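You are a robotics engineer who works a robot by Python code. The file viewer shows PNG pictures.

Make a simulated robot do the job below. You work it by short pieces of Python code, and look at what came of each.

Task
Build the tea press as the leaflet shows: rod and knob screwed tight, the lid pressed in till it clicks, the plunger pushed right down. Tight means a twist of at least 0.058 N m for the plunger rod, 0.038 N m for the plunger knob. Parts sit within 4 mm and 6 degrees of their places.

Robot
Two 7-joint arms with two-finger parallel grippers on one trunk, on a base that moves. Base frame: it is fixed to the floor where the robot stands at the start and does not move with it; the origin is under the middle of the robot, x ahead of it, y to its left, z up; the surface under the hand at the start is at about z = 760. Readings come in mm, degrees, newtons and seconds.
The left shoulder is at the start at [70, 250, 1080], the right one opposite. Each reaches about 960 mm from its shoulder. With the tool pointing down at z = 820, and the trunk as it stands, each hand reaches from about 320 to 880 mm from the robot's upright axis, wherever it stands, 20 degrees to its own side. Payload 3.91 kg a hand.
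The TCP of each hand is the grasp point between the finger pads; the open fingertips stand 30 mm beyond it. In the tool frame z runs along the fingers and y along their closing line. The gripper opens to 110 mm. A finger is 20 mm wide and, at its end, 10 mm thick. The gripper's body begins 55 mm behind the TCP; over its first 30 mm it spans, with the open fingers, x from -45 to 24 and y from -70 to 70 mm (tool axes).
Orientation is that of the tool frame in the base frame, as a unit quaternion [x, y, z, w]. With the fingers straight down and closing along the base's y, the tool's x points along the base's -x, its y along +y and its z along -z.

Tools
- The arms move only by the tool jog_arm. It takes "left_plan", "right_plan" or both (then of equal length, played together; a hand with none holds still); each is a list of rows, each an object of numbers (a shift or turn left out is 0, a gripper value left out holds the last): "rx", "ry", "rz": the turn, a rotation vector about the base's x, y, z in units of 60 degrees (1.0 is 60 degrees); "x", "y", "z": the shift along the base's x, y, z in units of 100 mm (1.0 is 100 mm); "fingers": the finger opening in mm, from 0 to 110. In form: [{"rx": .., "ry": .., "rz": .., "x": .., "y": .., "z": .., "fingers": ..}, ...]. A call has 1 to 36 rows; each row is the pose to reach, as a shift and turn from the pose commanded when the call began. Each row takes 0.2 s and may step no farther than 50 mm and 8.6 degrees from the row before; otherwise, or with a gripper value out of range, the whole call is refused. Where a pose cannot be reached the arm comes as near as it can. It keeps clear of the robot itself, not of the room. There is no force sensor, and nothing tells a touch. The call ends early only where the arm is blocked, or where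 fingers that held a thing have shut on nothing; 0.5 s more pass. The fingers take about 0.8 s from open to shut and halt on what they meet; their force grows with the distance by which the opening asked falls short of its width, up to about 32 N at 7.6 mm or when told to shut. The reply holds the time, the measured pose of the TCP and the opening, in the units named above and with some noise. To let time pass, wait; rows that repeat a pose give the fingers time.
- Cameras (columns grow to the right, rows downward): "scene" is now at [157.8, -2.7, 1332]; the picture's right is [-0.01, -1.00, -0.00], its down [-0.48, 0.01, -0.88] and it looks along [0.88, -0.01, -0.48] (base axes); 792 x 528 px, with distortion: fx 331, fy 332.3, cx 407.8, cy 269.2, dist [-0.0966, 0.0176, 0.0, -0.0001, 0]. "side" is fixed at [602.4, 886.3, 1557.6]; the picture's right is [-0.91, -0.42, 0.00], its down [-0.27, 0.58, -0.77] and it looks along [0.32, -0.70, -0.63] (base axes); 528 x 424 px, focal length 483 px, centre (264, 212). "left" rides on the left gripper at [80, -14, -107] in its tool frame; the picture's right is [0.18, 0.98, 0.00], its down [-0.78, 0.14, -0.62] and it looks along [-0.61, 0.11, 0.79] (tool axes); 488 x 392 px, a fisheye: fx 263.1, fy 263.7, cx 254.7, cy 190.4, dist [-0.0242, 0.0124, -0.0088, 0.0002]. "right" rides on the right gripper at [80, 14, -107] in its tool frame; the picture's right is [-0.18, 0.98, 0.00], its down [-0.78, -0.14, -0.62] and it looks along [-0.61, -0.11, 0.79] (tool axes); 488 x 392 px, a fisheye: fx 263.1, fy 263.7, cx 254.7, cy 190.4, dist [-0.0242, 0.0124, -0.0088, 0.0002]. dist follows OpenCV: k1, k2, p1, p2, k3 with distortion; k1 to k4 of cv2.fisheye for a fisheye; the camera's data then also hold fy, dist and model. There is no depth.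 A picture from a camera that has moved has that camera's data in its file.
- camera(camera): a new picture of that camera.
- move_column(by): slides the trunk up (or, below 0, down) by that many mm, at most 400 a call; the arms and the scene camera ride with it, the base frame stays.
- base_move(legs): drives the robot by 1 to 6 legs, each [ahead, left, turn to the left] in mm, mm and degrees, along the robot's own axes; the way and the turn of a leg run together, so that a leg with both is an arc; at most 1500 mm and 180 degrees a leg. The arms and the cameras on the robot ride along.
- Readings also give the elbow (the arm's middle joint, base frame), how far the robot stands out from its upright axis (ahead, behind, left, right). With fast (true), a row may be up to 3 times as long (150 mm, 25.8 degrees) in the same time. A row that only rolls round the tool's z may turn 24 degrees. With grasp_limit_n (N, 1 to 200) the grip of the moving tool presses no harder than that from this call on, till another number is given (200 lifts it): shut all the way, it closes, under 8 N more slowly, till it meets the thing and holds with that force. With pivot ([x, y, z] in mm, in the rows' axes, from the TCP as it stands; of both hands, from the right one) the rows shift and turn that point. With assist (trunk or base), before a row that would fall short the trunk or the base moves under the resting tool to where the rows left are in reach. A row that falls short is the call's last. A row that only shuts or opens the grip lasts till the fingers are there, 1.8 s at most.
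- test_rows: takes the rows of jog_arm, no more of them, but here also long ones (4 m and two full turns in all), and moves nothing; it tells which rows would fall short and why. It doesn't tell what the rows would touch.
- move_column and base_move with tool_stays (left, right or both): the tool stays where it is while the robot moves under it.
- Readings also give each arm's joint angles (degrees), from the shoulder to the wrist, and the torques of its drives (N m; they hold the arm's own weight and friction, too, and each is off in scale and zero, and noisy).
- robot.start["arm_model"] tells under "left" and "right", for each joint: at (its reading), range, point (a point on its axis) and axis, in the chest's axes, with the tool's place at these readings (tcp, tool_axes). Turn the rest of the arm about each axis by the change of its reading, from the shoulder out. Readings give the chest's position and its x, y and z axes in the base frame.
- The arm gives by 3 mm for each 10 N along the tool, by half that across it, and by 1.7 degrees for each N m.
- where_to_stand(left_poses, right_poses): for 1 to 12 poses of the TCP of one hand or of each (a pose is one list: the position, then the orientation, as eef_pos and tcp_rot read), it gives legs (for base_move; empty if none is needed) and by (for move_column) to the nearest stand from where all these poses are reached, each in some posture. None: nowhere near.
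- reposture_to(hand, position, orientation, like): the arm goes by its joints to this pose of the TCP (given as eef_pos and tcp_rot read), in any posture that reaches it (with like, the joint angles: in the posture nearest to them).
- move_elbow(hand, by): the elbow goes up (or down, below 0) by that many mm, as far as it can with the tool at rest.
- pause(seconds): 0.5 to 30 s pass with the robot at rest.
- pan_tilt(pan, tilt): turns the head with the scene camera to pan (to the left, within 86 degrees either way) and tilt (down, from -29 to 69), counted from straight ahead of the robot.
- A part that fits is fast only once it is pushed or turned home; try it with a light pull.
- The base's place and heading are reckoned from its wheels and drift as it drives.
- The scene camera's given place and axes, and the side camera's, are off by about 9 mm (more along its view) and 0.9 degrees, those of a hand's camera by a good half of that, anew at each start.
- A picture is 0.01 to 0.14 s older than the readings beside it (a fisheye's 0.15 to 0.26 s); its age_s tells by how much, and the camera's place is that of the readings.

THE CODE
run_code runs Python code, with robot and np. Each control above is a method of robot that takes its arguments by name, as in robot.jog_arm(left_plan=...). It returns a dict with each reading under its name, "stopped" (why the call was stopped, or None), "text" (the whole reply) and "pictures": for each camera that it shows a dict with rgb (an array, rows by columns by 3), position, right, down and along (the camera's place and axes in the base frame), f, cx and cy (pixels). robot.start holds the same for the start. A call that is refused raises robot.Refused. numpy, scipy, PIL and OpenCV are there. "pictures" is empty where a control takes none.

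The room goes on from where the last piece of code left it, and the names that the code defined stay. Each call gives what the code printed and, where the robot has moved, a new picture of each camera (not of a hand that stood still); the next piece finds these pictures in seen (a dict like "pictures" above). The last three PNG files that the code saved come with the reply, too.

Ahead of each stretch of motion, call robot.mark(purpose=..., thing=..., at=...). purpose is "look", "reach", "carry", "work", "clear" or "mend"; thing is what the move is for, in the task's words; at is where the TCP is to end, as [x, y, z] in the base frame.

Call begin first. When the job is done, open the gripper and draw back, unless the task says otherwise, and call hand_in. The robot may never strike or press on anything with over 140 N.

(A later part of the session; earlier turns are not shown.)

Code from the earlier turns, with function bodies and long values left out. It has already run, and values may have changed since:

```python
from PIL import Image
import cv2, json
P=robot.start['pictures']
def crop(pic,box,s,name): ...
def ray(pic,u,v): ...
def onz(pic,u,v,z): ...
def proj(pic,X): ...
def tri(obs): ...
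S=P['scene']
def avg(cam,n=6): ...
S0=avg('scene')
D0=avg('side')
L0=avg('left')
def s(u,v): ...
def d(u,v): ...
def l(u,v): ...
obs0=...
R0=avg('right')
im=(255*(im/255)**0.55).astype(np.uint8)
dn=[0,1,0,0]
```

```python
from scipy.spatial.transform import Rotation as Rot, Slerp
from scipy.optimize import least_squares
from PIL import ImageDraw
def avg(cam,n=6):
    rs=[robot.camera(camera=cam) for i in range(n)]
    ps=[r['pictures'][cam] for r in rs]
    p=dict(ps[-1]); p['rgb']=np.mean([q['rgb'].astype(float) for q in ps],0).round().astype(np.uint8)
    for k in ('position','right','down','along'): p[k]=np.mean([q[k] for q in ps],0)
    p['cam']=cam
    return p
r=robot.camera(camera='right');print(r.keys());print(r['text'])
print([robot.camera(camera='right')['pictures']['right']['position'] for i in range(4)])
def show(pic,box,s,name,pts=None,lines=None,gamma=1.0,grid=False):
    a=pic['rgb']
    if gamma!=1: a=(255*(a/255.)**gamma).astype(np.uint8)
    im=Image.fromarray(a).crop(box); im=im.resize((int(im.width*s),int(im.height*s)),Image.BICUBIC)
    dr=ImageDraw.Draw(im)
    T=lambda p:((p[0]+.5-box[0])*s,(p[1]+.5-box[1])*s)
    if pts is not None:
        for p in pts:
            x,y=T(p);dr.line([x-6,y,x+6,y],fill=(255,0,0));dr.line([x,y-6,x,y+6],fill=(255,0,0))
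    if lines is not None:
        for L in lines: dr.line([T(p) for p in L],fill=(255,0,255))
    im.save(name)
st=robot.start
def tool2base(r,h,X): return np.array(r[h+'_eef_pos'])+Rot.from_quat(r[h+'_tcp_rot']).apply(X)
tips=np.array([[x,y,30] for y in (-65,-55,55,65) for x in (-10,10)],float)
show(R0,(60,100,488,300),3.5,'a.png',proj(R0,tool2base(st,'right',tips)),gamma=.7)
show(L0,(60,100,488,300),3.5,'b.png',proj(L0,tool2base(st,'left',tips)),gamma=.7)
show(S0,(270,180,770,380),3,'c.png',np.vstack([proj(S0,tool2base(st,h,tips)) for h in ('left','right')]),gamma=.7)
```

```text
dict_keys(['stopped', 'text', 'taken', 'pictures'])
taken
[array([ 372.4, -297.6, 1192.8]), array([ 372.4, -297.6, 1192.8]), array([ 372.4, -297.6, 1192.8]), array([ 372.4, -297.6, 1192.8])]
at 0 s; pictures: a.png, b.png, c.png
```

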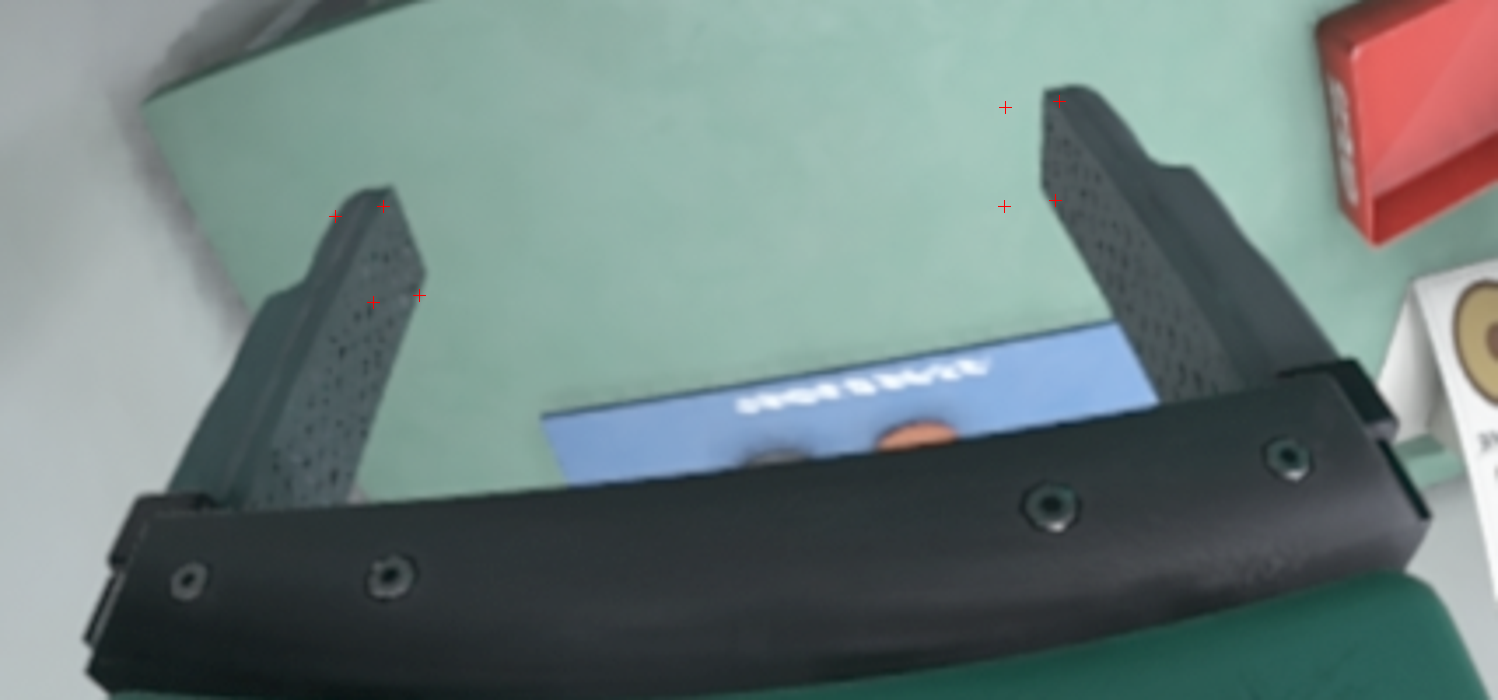

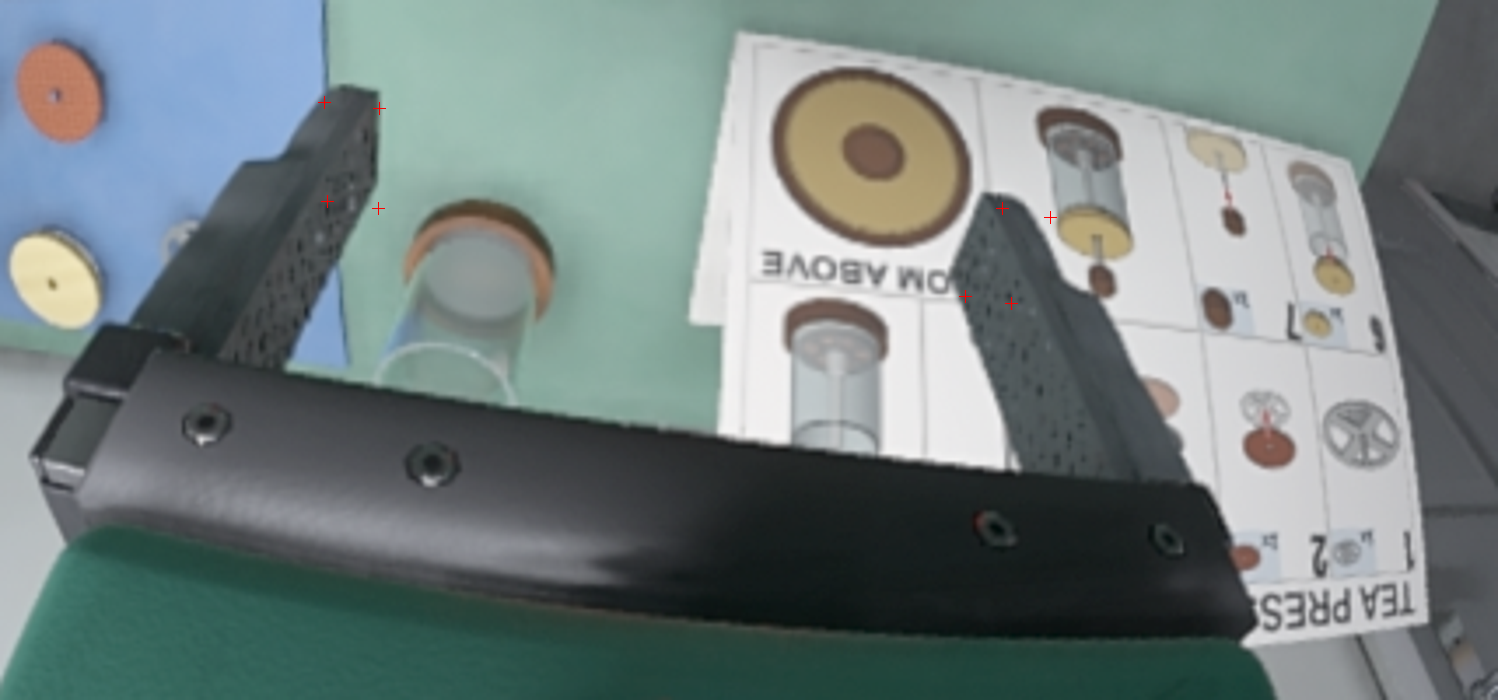

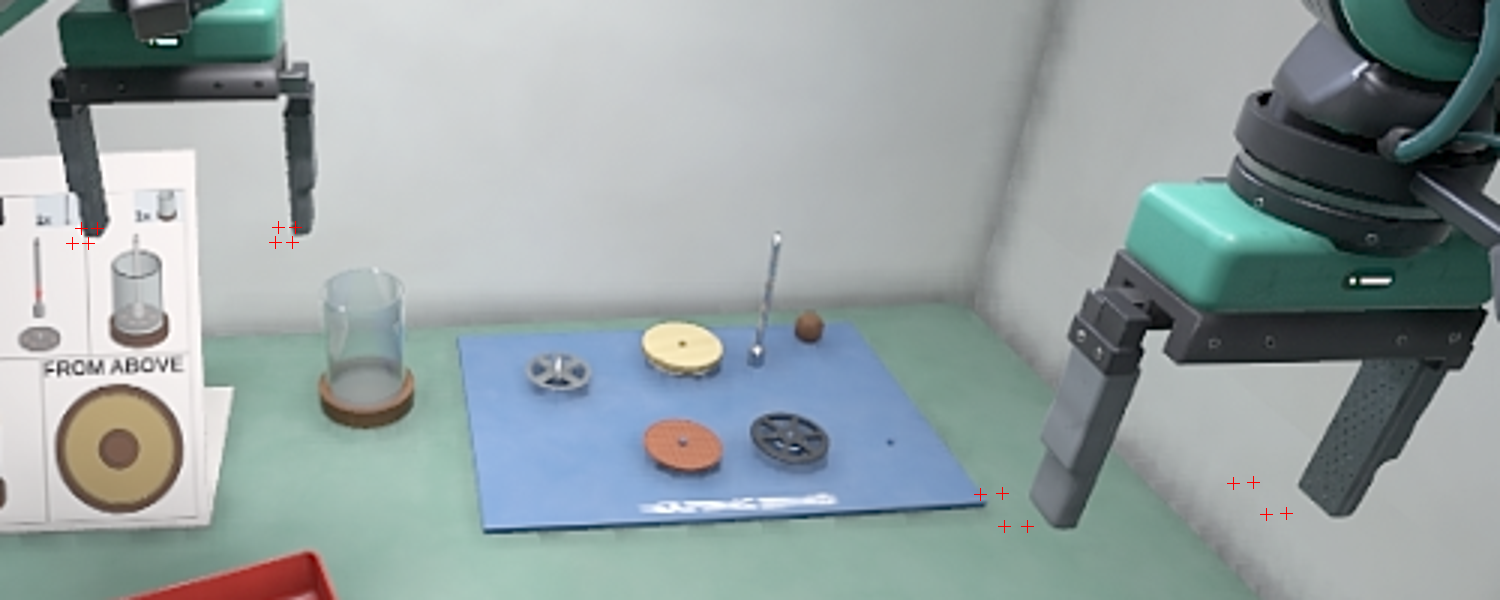

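```python
def tiles(items,name,half=12,s=12,cols=4,gamma=1.0):
    # items: (pic,u,v[,pts]) ; cross drawn at (u,v)
    W=(2*half+1)*s; rows=(len(items)+cols-1)//cols
    out=Image.new('RGB',(cols*(W+4),rows*(W+4)))
    for i,it in enumerate(items):
        pic,u,v=it[:3];a=pic['rgb']
        if gamma!=1: a=(255*(a/255.)**gamma).astype(np.uint8)
        M=np.array([[1/s,0,u-(W-1)/2/s],[0,1/s,v-(W-1)/2/s]])
        im=Image.fromarray(cv2.warpAffine(a,M,(W,W),flags=cv2.INTER_CUBIC|cv2.WARP_INVERSE_MAP))
        dr=ImageDraw.Draw(im);c=(W-1)/2
        dr.line([c-8,c,c+8,c],fill=(255,0,0));dr.line([c,c-8,c,c+8],fill=(255,0,0))
        dr.text((2,2),'%d: %.1f,%.1f'%(i,u,v),fill=(255,255,0))
        out.paste(im,((i%cols)*(W+4),(i//cols)*(W+4)))
    out.save(name)
q=lambda P_,u,v:(P_,60+u/3.5-.5,100+v/3.5-.5)
itR=[q(R0,393,186),q(R0,427,273),q(R0,1044,89),q(R0,1042,187),q(R0,188,581),q(R0,391,577),q(R0,1052,506),q(R0,1289,457)]
itL=[q(L0,379,91),q(L0,378,184),q(L0,984,193),q(L0,951,271),q(L0,207,423),q(L0,432,464),q(L0,995,529),q(L0,1167,539)]
tiles(itR+itL,'a.png',gamma=.6)
q2=lambda u,v:(S0,270+u/3-.5,180+v/3-.5)
tiles([q2(95,232),q2(302,230),q2(1055,515),q2(1330,503),(D0,393,190)],'b.png',half=16,cols=3,gamma=.6)
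```

```text
at 0 s; pictures: a.png, b.png
```

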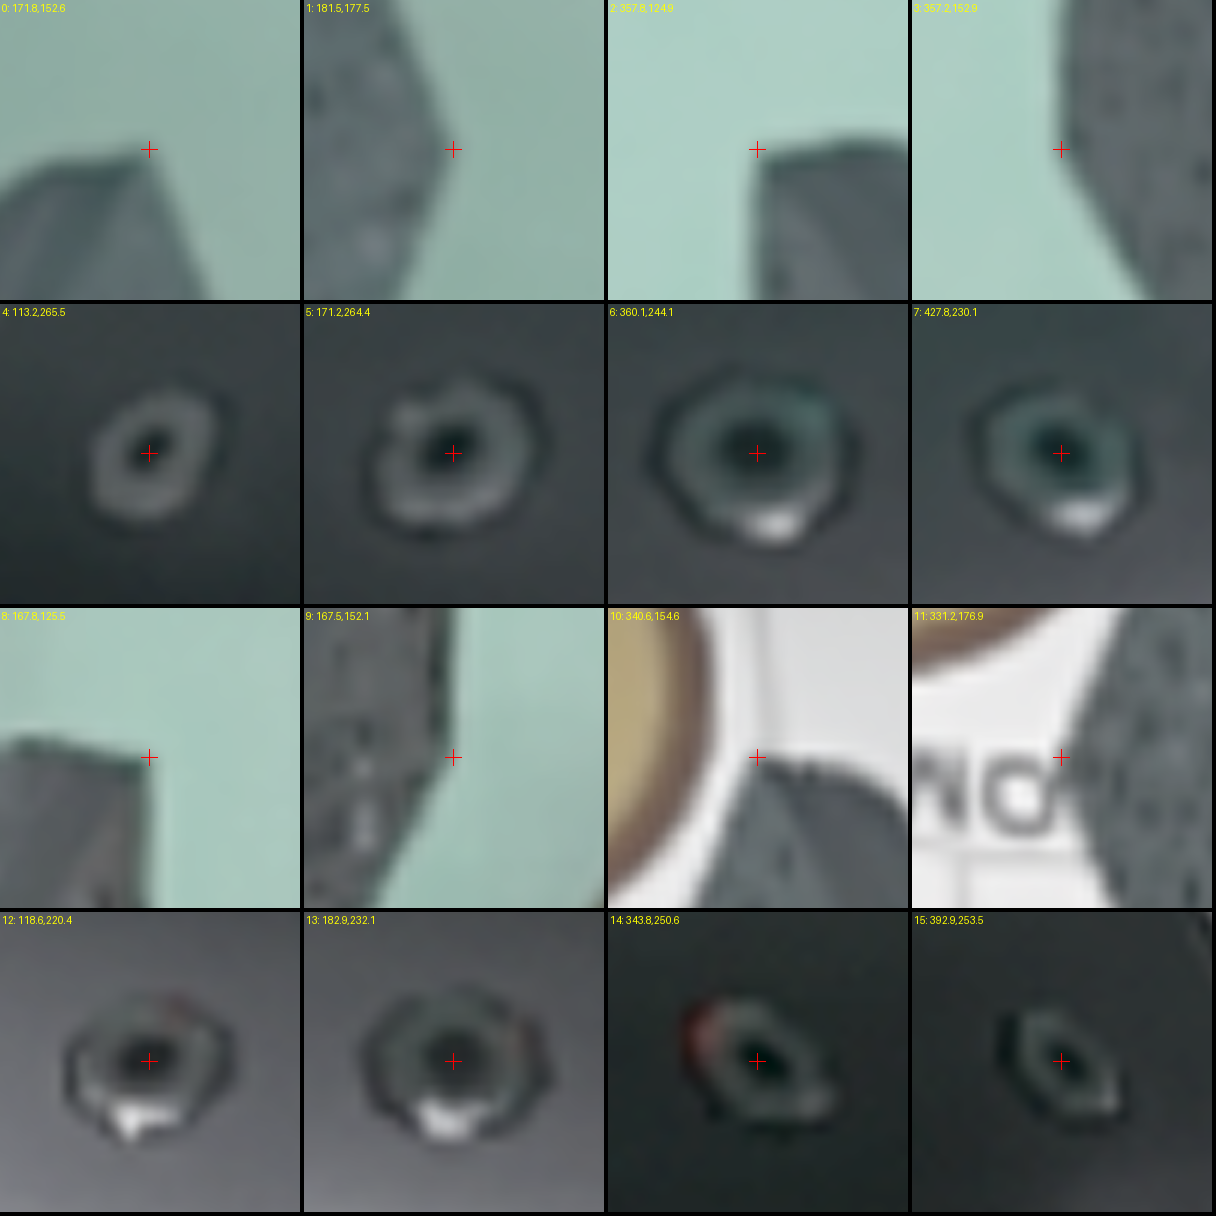

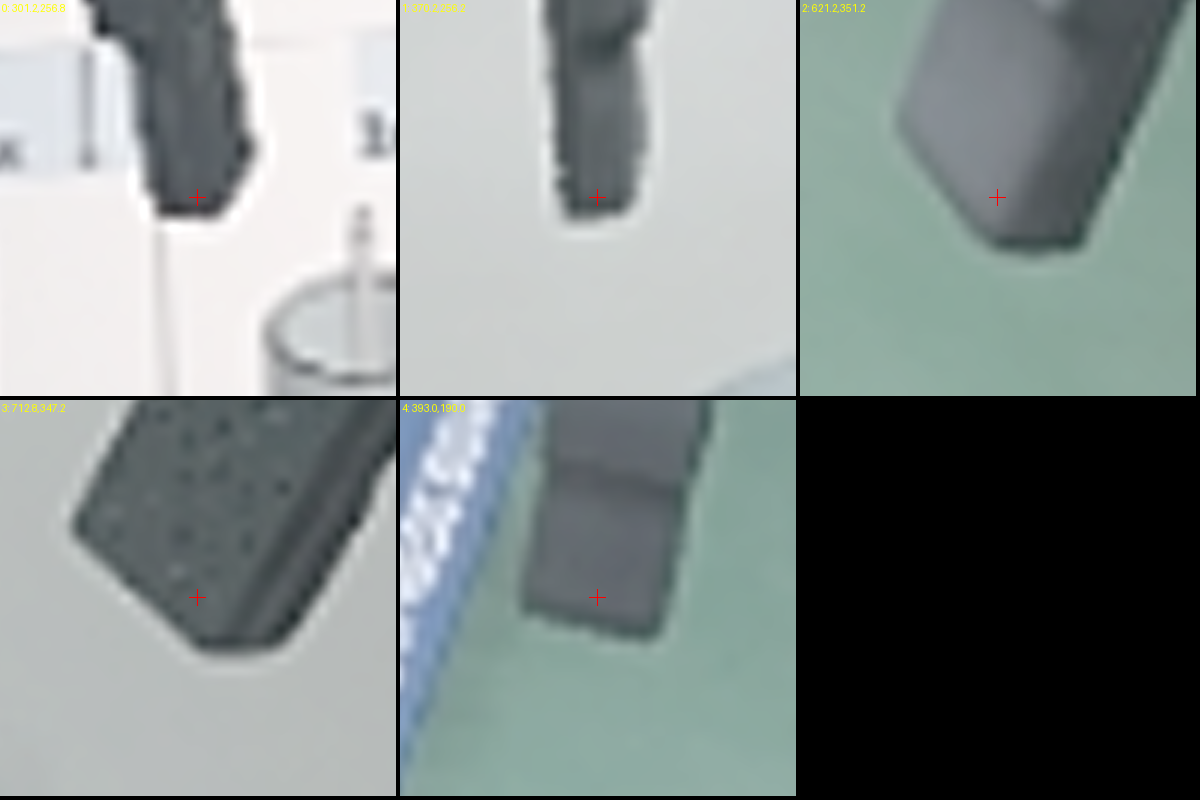

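```python
for p,c in ((S0,'scene'),(D0,'side'),(L0,'left'),(R0,'right')): p['cam']=c;p['stance']=0;p['st']=st
CAMS=['scene','side','left','right']
COR={c:np.zeros(6) for c in CAMS}
ST={0:np.zeros(3)}
def fix(pic,cor=None,stn=None):
    c=COR[pic['cam']] if cor is None else cor
    A=np.stack([pic['right'],pic['down'],pic['along']],1)
    U,_,Vt=np.linalg.svd(A);A=U@Vt
    pos=pic['position']+A@c[:3]; A=A@Rot.from_rotvec(np.radians(c[3:])).as_matrix()
    if pic.get('stance',1)==0 or pic['cam']=='side':
        s_=ST[0] if stn is None else stn
        Rz=Rot.from_euler('z',s_[2],degrees=True).as_matrix(); pos=Rz@pos+[s_[0],s_[1],0];A=Rz@A
    p=dict(pic);p.update(position=pos,right=A[:,0],down=A[:,1],along=A[:,2]);return p
OBS=[]
for k,o in obs0.items():
    for pic,u,v in o: OBS.append((pic,k,u,v,0.5 if k not in('knob','rodbase','c4','c1') else 1.0))
OBS+=[(S0,'FR',750,442.5,1),(R0,'FR',100.5,128,1),(R0,'c3',214.3,218.2,.7)]
HOBS=[] # (pic,hand,key,u,v)
keys=[('t',1,-1),('t',-1,-1),('t',1,1),('t',-1,1),('s',1,-1),('s',0,-1),('s',0,1),('s',1,1)]
adjR=[(0,0),(0,0),(0,0),(0,.3),(.2,-.4),(-.2,-.4),(-.1,-.1),(0,-.1)]
adjL=[(0,0),(0,0),(-.3,-.2),(0,.8),(-.2,0),(0,-.2),(.3,0),(.2,0)]
for it,ad,h in ((itR,adjR,'right'),(itL,adjL,'left')):
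    for (pic,u,v),k,a in zip(it,keys,ad): HOBS.append((pic,h,k,u+a[0],v+a[1],.3))
HOBS+=[(S0,'left',('t',1,-1),367.5,258,.6),(S0,'left',('t',1,1),303,258.5,.6),(S0,'left',('t',-1,1),306,253.3,.6),(S0,'right',('t',1,1),628.3,355.6,.6),(S0,'right',('t',1,-1),713.5,352,.6),(S0,'right',('t',-1,-1),702.2,341.4,.6)]
HM=np.array([10,30,24,-65,35,60.])
PTS={}
PRI=[lambda X:[(X['FR'][2]-760)/5,(X['c2'][2]-X['c3'][2])/.5,(X['c1'][2]-X['c3'][2])/.5,(X['c4'][2]-X['c3'][2])/.5,(X['c3'][2]-X['FR'][2]-5)/2]]
STS=np.array([.01,.01,.001])
def BA(verbose=True):
    global HM
    names=sorted({o[1] for o in OBS})
    for n in names:
        if n not in PTS:
            oo=[(fix(o[0]),o[2],o[3]) for o in OBS if o[1]==n]
            PTS[n]=tri(oo)[0] if len(oo)>1 else onz(*oo[0],775)
    x0=np.concatenate([COR[c] for c in CAMS]+[ST[0],HM]+[PTS[n] for n in names])
    pics={id(o[0]):o[0] for o in OBS+HOBS}
    grp={i:[j for j,o in enumerate(OBS) if id(o[0])==i] for i in pics}
    def res(x):
        cor={c:x[6*i:6*i+6] for i,c in enumerate(CAMS)};stn=x[24:27];hm=x[27:33]
        X={n:x[33+3*i:36+3*i] for i,n in enumerate(names)}
        fp={i:fix(p,cor[p['cam']],stn) for i,p in pics.items()}
        ro=np.zeros((len(OBS),2))
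        for i,js in grp.items():
            if js: ro[js]=(proj(fp[i],[X[OBS[j][1]] for j in js])-[OBS[j][2:4] for j in js])/np.array([[OBS[j][4]] for j in js])
        r=list(ro.ravel())
        for pic,h,k,u,v,sg in HOBS:
            T=[k[1]*hm[0],k[2]*pic['st'][h+'_gripper_width']/2,hm[1]] if k[0]=='t' else [hm[2],k[2]*hm[4+k[1]],hm[3]]
            r+=list((proj(fp[id(pic)],tool2base(pic['st'],h,T))[0]-[u,v])/sg)
        for c in CAMS:
            r+=list(cor[c]/(np.array([9,9,12,.9,.9,.9]) if c in('scene','side') else np.array([4,4,5,.5,.5,.5])))
        r+=list(stn/STS)+list((hm-[10,30,24,-65,35,60])/[1,.3,3,20,20,20])
        for f in PRI: r+=f(X)
        r+=[(X[n][2]-780)/300 for n in names]
        return np.array(r)
    sol=least_squares(res,x0,loss='soft_l1',f_scale=2);x=sol.x
    for i,c in enumerate(CAMS): COR[c]=x[6*i:6*i+6]
    ST[0]=x[24:27];HM=x[27:33]
    sd=np.sqrt(np.diag(np.linalg.inv(sol.jac.T@sol.jac)))
    for i,n in enumerate(names): PTS[n]=x[33+3*i:36+3*i]
    if verbose:
        for i,c in enumerate(CAMS): print(c,COR[c],sd[6*i:6*i+6])
        print('stance',ST[0],'HM',HM)
        for i,n in enumerate(names): print(n,PTS[n],sd[33+3*i:36+3*i])
        rr=res(x)
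        for j,o in enumerate(OBS+HOBS):
            e=rr[2*j:2*j+2]
            if np.hypot(*e)>2: print('big',j,o[0]['cam'],o[1],o[2],e*o[-1])
        print('rms',np.sqrt(np.mean(rr[:2*len(OBS+HOBS)]**2)))
BA()
```

```text
scene [ 0.98 -1.06 17.11 -0.55 -1.27  0.25] [1.99 1.92 0.73 0.21 0.17 0.09]
side [-3.9  -2.34 -0.88  0.6  -0.06  0.44] [7.42 6.46 7.83 0.29 0.33 0.35]
left [ 0.67  3.07 -4.76 -0.43  0.41 -0.33] [0.41 0.77 0.36 0.27 0.14 0.07]
right [-3.88  1.81  7.7  -0.35 -0.03 -0.56] [0.25 0.71 0.34 0.26 0.1  0.07]
stance [ 0. -0.  0.] HM [  9.43  30.    22.75 -61.75  25.05  45.59]
FR [ 501.04 -641.82  758.56] [2.23 3.36 2.75]
c1 [1033.99  -38.48  763.39] [4.66 2.21 2.45]
c2 [756.02 -48.84 763.5 ] [2.05 0.98 2.39]
c3 [ 772.88 -466.21  763.38] [2.64 2.06 2.4 ]
c4 [1050.76 -455.01  763.41] [4.84 4.15 2.45]
cross [ 953.71 -130.84  774.8 ] [3.24 1.92 3.06]
crosstop [ 954.4  -130.49  790.67] [3.21 1.9  2.98]
hole [ 850.41 -415.37  765.75] [3.04 2.87 3.28]
knob [1019.63 -396.44  778.32] [5.11 4.78 4.8 ]
lid [ 985.53 -256.57  784.27] [3.47 2.29 3.21]
mesh [ 842.15 -224.88  777.46] [2.64 1.83 2.84]
rodbase [ 975.55 -329.43  768.43] [4.62 4.16 4.64]
rodtop [ 976.26 -328.34  909.31] [3.31 2.52 2.68]
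spiral [ 846.22 -319.78  779.47] [2.8  2.28 2.98]
rms 0.3725740714989542
at 0 s; pictures: none, as the robot has not moved
```

```python
Rf,Sf,Lf,Df=fix(R0),fix(S0),fix(L0),fix(D0)
for n,(u,v) in dict(sk1=(490,0),sk2=(550,195),sk3=(580,268),leg1=(695,163),leg2=(866,199),tleg=(585,198),tlegL=(1300,95)).items(): print(n,onz(Rf,u/3,v/3,0))
print('BR',onz(Sf,596,280,759),onz(Df,265+385/8,100+105/8,759))
print('beaker top',onz(Sf,*s(156,184)[1:],875),onz(Sf,*s(88,184)[1:],875),onz(Sf,*s(224,184)[1:],875))
print('beaker base',onz(Sf,*s(162,345)[1:],778),onz(Sf,*s(82,350)[1:],778),onz(Sf,*s(241,345)[1:],778),onz(Lf,*l(1180,635)[1:],778))
print('leaflet',onz(Sf,341,354,760),onz(Sf,171,359,760),onz(Sf,348,309,760),tri([(Sf,335,230),(Df,272.5,179)]))
print('tray',[onz(Sf,u,v,795) for u,v in ((281,388),(377,364),(397,418),(291,452))])
AM=st['arm_model']
def fk(h,qs,chest=None,axes=None):
    m=AM[h];chest=np.array(st['chest position'] if chest is None else chest);Ac=np.array(st['chest axes'] if axes is None else axes).T
    R=np.eye(3);t=np.zeros(3);pts=[]
    for i in range(7):
        p=np.array(m['point'][i]);a=np.array(m['axis'][i]);a=a/np.linalg.norm(a)
        pts.append(R@p+t)
        Ri=Rot.from_rotvec(a*np.radians(qs[i]-m['at'][i])).as_matrix()
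        t=R@(p-Ri@p)+t;R=R@Ri
    tcp=R@np.array(m['tcp'])+t;Rt=R@np.array(m['tool_axes']).T
    return chest+Ac@tcp,Ac@Rt,np.array([chest+Ac@p for p in pts])
print(fk('right',st['right_joint angles']));print(fk('left',st['left_joint angles']))
for p in ([842,-225,800],[846,-320,800],[954,-131,800],[976,-329,900],[1020,-396,800],[930,45,1020],[986,-257,800],[930,45,920]):
    print(p,robot.where_to_stand(right_poses=[p+dn])['text'].replace('\n',' '),'|',robot.where_to_stand(left_poses=[p+dn])['text'].replace('\n',' '))
```

```text
sk1 [ 199.89 -680.03    0.  ]
sk2 [ 530.52 -665.43    0.  ]
sk3 [ 658.33 -649.93    0.  ]
leg1 [ 532.61 -439.13    0.  ]
leg2 [ 629.97 -199.06    0.  ]
tleg [ 549.18 -613.33    0.  ]
tlegL [467.16 569.37   0.  ]
BR [1096.65 -623.97  759.  ] [1094.98 -596.9   759.  ]
beaker top [940.7   51.31 875.  ] [941.53  88.04 875.  ] [939.85  14.72 875.  ]
beaker base [928.34  51.36 778.  ] [924.31  95.97 778.  ] [927.56   7.07 778.  ] [935.64  52.27 778.  ]
leaflet [767.64 168.89 760.  ] [742.36 596.06 760.  ] [952.52 180.92 760.  ] (array([ 913.7,  179.2, 1021.6]), [0.2, 0.2])
tray [array([630.86, 265.53, 795.  ]), array([699.48,  73.29, 795.  ]), array([562.18,  25.33, 795.  ]), array([492.55, 203.59, 795.  ])]
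(array([ 447.71, -310.29, 1087.85]), array([[-1.,  0.,  0.],
       [ 0.,  1., -0.],
       [-0., -0., -1.]]), array([[  69.3 , -174.4 , 1079.57],
       [  69.3 , -250.  , 1079.51],
       [ 125.96, -355.55, 1086.79],
       [ 272.81, -593.27, 1113.99],
       [ 339.04, -510.49, 1170.47],
       [ 447.23, -310.29, 1277.86],
       [ 447.36, -310.33, 1222.86]]))
(array([ 679.3 ,  127.1 , 1100.59]), array([[-1., -0.,  0.],
       [-0.,  1., -0.],
       [-0., -0., -1.]]), array([[  69.3 ,  174.4 , 1079.49],
       [  69.3 ,  250.  , 1079.56],
       [ 181.24,  291.23, 1092.87],
       [ 447.66,  370.09, 1132.35],
       [ 532.17,  300.92, 1182.44],
       [ 678.63,  127.26, 1290.59],
       [ 678.85,  127.24, 1235.59]]))
[842, -225, 800] legs: [[225.0, 0.0, 0.0]] by: 0.0 | legs: [[225.0, -225.0, 0.0]] by: 0.0
[846, -320, 800] legs: [[225.0, 0.0, 0.0]] by: 0.0 | legs: [[225.0, -300.0, 0.0]] by: 0.0
[954, -131, 800] legs: [[300.0, 0.0, 0.0]] by: 0.0 | legs: [[300.0, -75.0, 0.0], [0.0, 0.0, -15.0]] by: 0.0
[976, -329, 900] legs: [[300.0, 0.0, 0.0]] by: 0.0 | legs: [[300.0, -150.0, 0.0], [0.0, 0.0, -30.0]] by: 0.0
[1020, -396, 800] legs: [[375.0, 0.0, 0.0]] by: 0.0 | legs: [[300.0, -75.0, 0.0], [0.0, 0.0, -60.0]] by: 0.0
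[930, 45, 1020] legs: [[300.0, 75.0, 0.0]] by: 0.0 | legs: [[300.0, 0.0, 0.0]] by: 0.0
[986, -257, 800] legs: [[300.0, 0.0, 0.0]] by: 0.0 | legs: [[300.0, -150.0, 0.0], [0.0, 0.0, -30.0]] by: 0.0
[930, 45, 920] legs: [[300.0, 75.0, 0.0]] by: 0.0 | legs: [[300.0, 0.0, 0.0]] by: 0.0
at 0 s; pictures: scene, side
```

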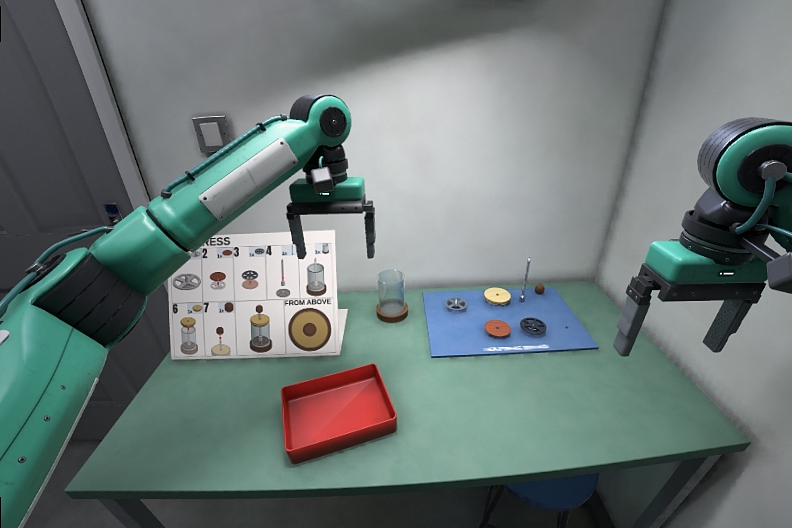

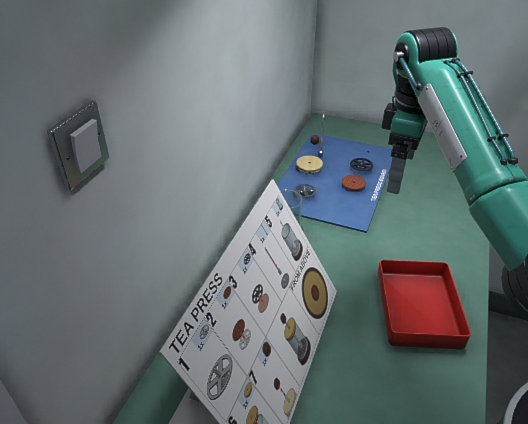

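```python
robot.mark(purpose='look',thing='room between base, table and stool',at=[453,-310,1086])
r=robot.pan_tilt(pan=-12,tilt=56);print(r['text'])
S1=avg('scene');S1['stance']=0;S1['st']=r
show(S1,(0,200,792,528),2,'a.png',gamma=.55)
```

```text
time: 1.3
left_eef_pos: [684.5, 126.6, 1098.6]
left_tcp_rot: [-0.001, 1.0, 0.001, -0.001]
left_gripper_width: 110.2
left_joint angles: [96.8, 20.0, -67.6, 69.2, 87.1, -115.4, 49.8]
left_joint torques: [26.66, 0.73, 7.39, -1.52, 0.0, -0.36, 0.25]
left_elbow: [449.9, 369.3, 1134.7]
right_eef_pos: [453.0, -310.0, 1085.8]
right_tcp_rot: [0.0, 1.0, 0.001, -0.001]
right_gripper_width: 110.0
right_joint angles: [97.3, 61.5, -65.3, 118.1, -71.0, 115.2, -118.4]
right_joint torques: [16.06, -3.04, 7.12, -2.08, -0.01, -0.05, 0.07]
right_elbow: [275.2, -591.6, 1112.7]
trunk travel left (down, up): [-515.0, 425.0]
robot x, y, heading: [0.3, -0.1, 0.0]
stands out: [742.0, 290.0, 454.0, 675.0]
chest position: [3.7, -1.0, 1079.2]
chest axes: [[1.0, 0.0, -0.0041], [0.0, 1.0, 0.0009], [0.0041, -0.0009, 1.0]]
head pan, tilt: [-11.9, 56.1]
at 1 s; pictures: scene, side, a.png
```

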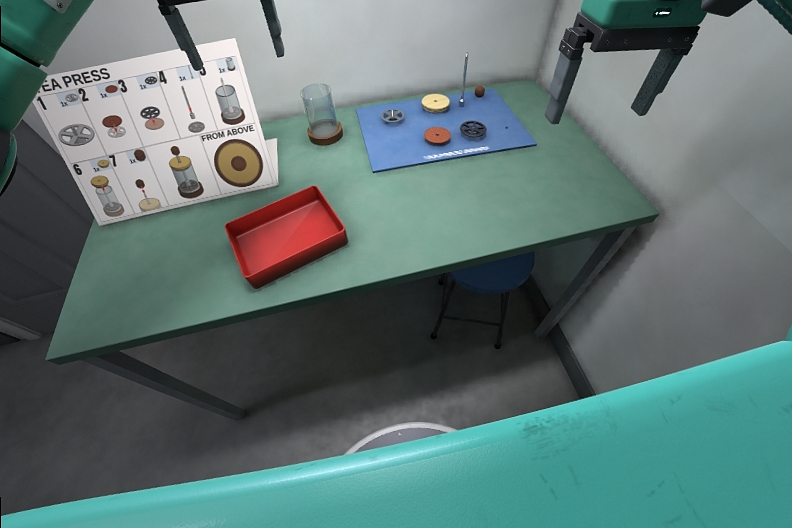

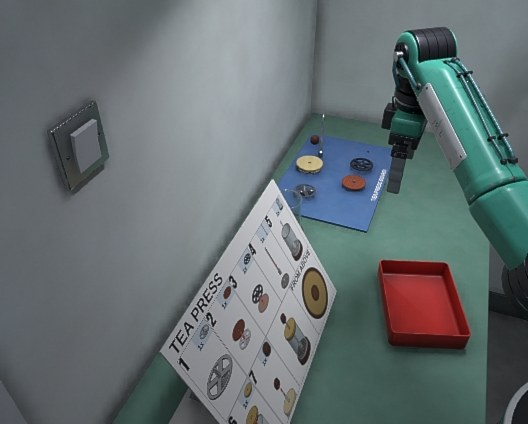

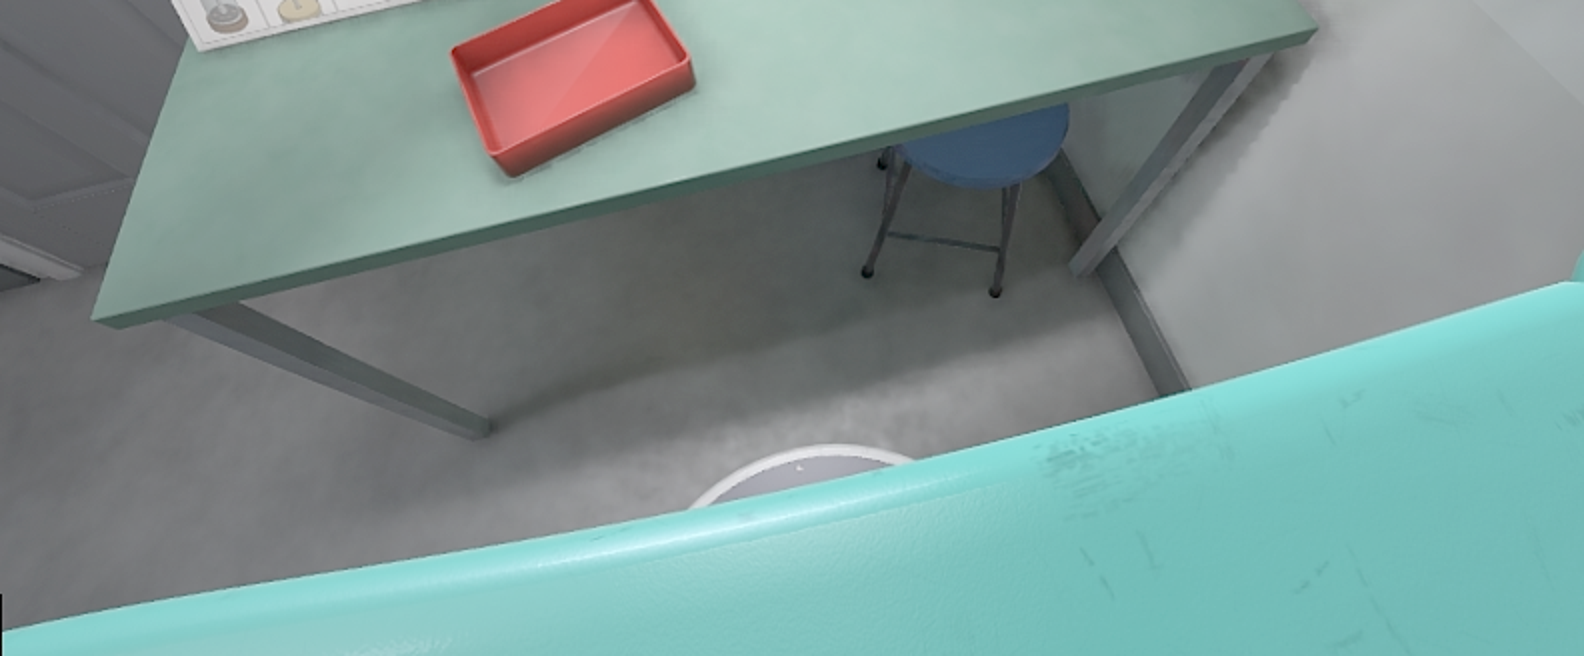

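```python
S1f=fix(S1);print(S1f['position'],[onz(S1f,u,v,1230) for u,v in ((10,512),(345,455),(780,342))],onz(S1f,433,337,0),onz(S1f,400,423,250))
LAST=r
def Rdown(yaw=0): return Rot.from_euler('z',yaw,degrees=True)*Rot.from_quat([0,1,0,0])
def pose(h,r=None):
    r=LAST if r is None else r
    return np.array(r[h+'_eef_pos'],float),Rot.from_quat(r[h+'_tcp_rot'])
def mkrows(h,way,R1=None,fingers=None,step=40,astep=7.5,n=None,smooth=True):
    p0,R0_=pose(h)
    pts=np.array([p0]+[np.array(w,float) for w in way])
    seg=np.linalg.norm(np.diff(pts,axis=0),axis=1)+1e-9;cs=np.r_[0,np.cumsum(seg)]
    rv=np.zeros(3) if R1 is None else np.degrees((R1*R0_.inv()).as_rotvec())
    if n is None: n=max(1,int(np.ceil(max(cs[-1]/step,np.linalg.norm(rv)/astep))));n=n+1 if n>2 else n
    w=np.ones(n)
    if n>3: w[0]=w[-1]=.5
    t=np.cumsum(w)/w.sum();rows=[]
    for ti in t:
        p=np.array([np.interp(ti*cs[-1],cs,pts[:,k]) for k in range(3)])-p0
        row=dict(x=p[0]/100,y=p[1]/100,z=p[2]/100,rx=rv[0]*ti/60,ry=rv[1]*ti/60,rz=rv[2]*ti/60)
        row={k:float(v) for k,v in row.items()}
        if fingers is not None: row['fingers']=float(fingers)
        rows.append(row)
    return rows
def rep(r,hs=('right',)):
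    global LAST
    LAST=r
    print('t',r['time'],'stopped',r['stopped'],'out',r['stands out'],'chest',r['chest position'])
    for h in hs:
        p,R=pose(h,r);e=(R*Rdown().inv()).as_euler('zyx',degrees=True)
        print(h,p,'yaw,ry,rx',e,'w',r[h+'_gripper_width'],'q',r[h+'_joint angles'],'elb',r[h+'_elbow'],'tq',r[h+'_joint torques'])
    return r
def go(h,way,R1=None,fingers=None,step=40,astep=7.5,n=None,**kw):
    return rep(robot.jog_arm(**{h+'_plan':mkrows(h,way,R1,fingers,step,astep,n)},**kw),(h,))
def test(h,way,R1=None,**kw): print(robot.test_rows(**{h+'_plan':mkrows(h,way,R1,**kw)})['text'])
b=np.array([250,0,0])
test('right',[np.array([842,-225,920])-b],Rdown())
test('right',[np.array(p)-b for p in ([842,-225,920],[954,-131,800],[976,-329,900],[932,52,1040],[932,52,900],[1020,-396,900],[1020,-396,795])],Rdown(),n=36)
test('left',[np.array(p)-b for p in ([954,-131,800],)],Rdown(),n=20)
```

```text
[ 141.65  -20.4  1274.05] [array([ 146.01,   28.73, 1230.  ]), array([ 145.68,  -12.6 , 1230.  ]), array([ 145.45,  -77.27, 1230.  ])] [ 619.65 -194.52    0.  ] [289.06  -5.37 250.  ]
every row is in reach
right hand would fall short: row 22, 23, 24, 25, 26 (row 22: the arm would meet the other arm; short by 30.0 mm and 0.0 degrees; another posture of the arm reaches the last pose; with assist the robot looks for a place from which the rows are in reach)
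every row is in reach
at 1 s; pictures: scene, side
```

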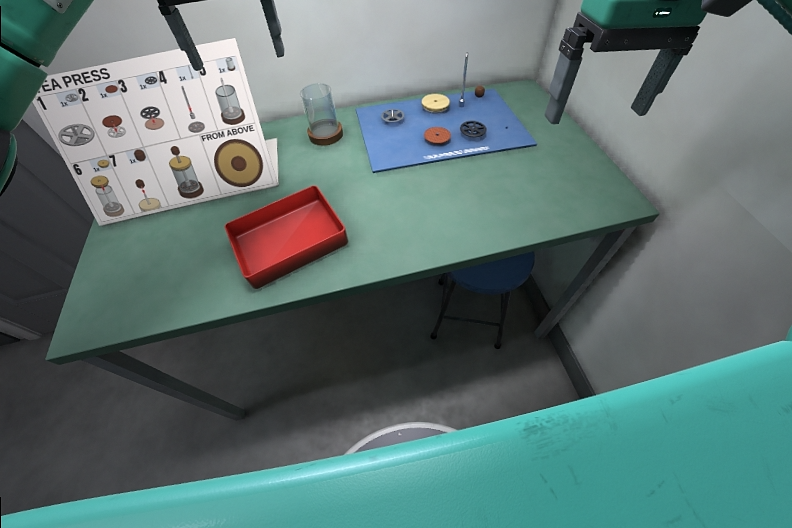

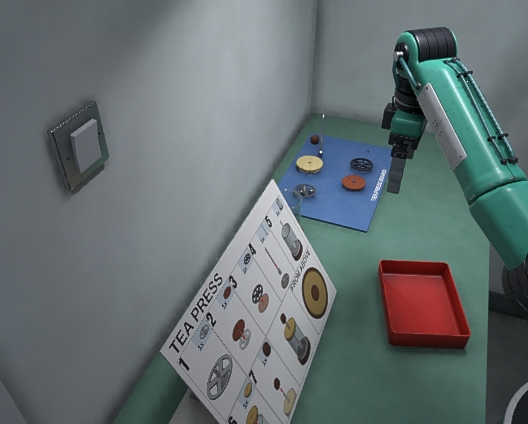

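```python
rp=mkrows('right',[[570,-222,965]],Rdown(),fingers=90,n=8);lp=mkrows('left',[[450,230,1000]],Rdown(),n=8)
print(robot.test_rows(left_plan=lp,right_plan=rp)['text'])
robot.mark(purpose='reach',thing='mesh disc',at=[570,-222,965])
r=rep(robot.jog_arm(left_plan=lp,right_plan=rp),('left','right'))
```

```text
every row is in reach
t 4.1 stopped None out [620.0, 290.0, 639.0, 600.0] chest [3.9, 0.7, 1078.9]
left [447.7 229.7 998.7] yaw,ry,rx [0.11 0.11 0.11] w 110.2 q [101.3, 55.3, -83.9, 125.3, 104.2, -98.8, 71.4] elb [310.8, 569.7, 1130.0] tq [17.96, -2.22, 7.48, -4.99, 0.02, -0.32, 0.32]
right [ 566.8 -219.7  964.9] yaw,ry,rx [ 0.   -0.11 -0.  ] w 89.9 q [95.2, 46.5, -85.1, 105.3, -84.4, 97.3, -120.7] elb [356.9, -529.8, 1108.9] tq [21.05, -2.49, 9.63, -1.47, 0.03, -0.01, 0.11]
at 4 s; pictures: scene, right, left, side
```

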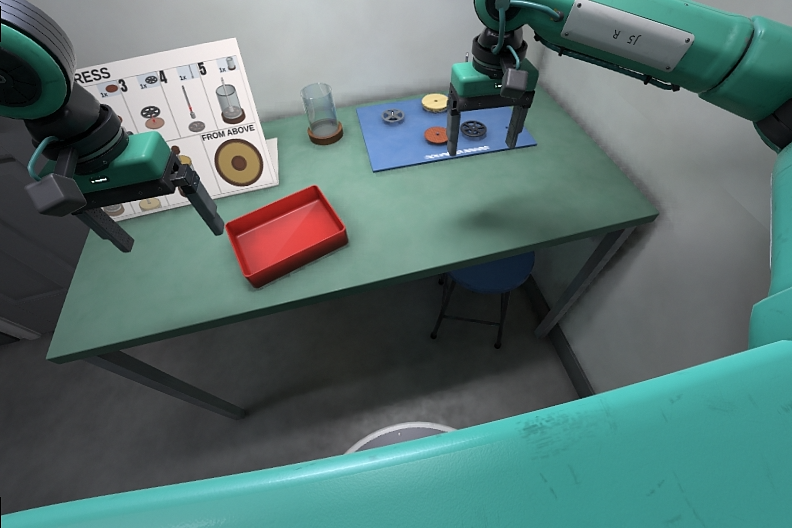

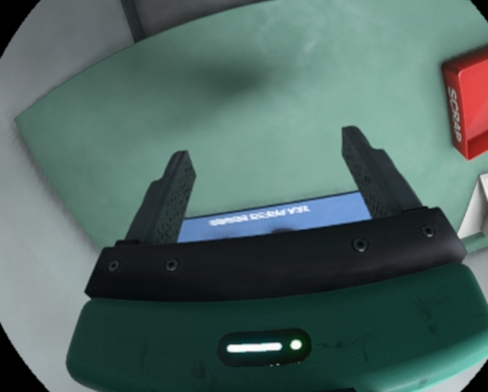

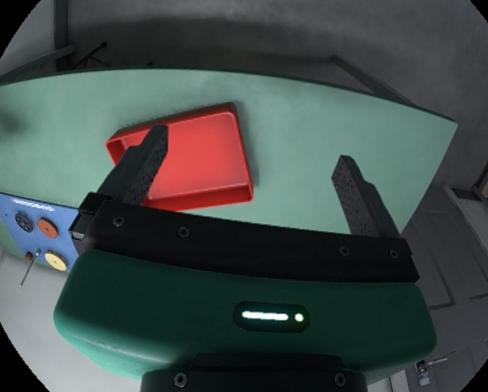

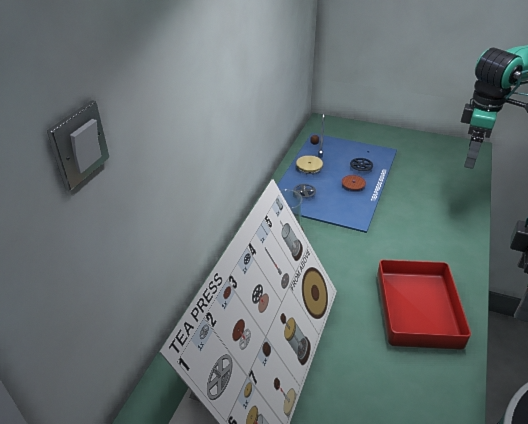

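```python
def snap(cam,n=6,stance=1):
    p=avg(cam,n);p['stance']=stance;p['st']=LAST;return p
R1=snap('right',stance=0);L1=snap('left',stance=0);D1=snap('side',stance=0)
robot.mark(purpose='reach',thing='mesh disc',at=[837,-220,965])
r=rep(robot.base_move(legs=[[270,0,0]]),('left','right'));print(r['robot x, y, heading'])
R2=snap('right');S2=snap('scene');L2=snap('left')
show(R2,(120,40,400,250),5,'a.png');show(S2,(240,80,620,300),4,'b.png')
```

```text
t 6.3 stopped None out [618.0, 290.0, 639.0, 601.0] chest [264.8, 2.3, 1079.4]
left [ 708.   231.  1000.1] yaw,ry,rx [0.23 0.   0.11] w 110.2 q [102.5, 55.5, -85.3, 125.5, 104.5, -98.0, 71.4] elb [566.3, 569.4, 1134.1] tq [16.62, -3.11, 6.4, -4.54, -0.15, -0.11, 0.21]
right [ 828.2 -217.6  966.4] yaw,ry,rx [ 0.23 -0.23  0.  ] w 89.9 q [95.3, 46.6, -85.1, 105.5, -84.4, 97.3, -120.6] elb [621.3, -524.6, 1109.6] tq [20.27, -2.44, 9.37, -1.23, -0.13, -0.07, 0.1]
[261.5, 0.2, 0.4]
at 6 s; pictures: scene, right, left, side, a.png, b.png
```

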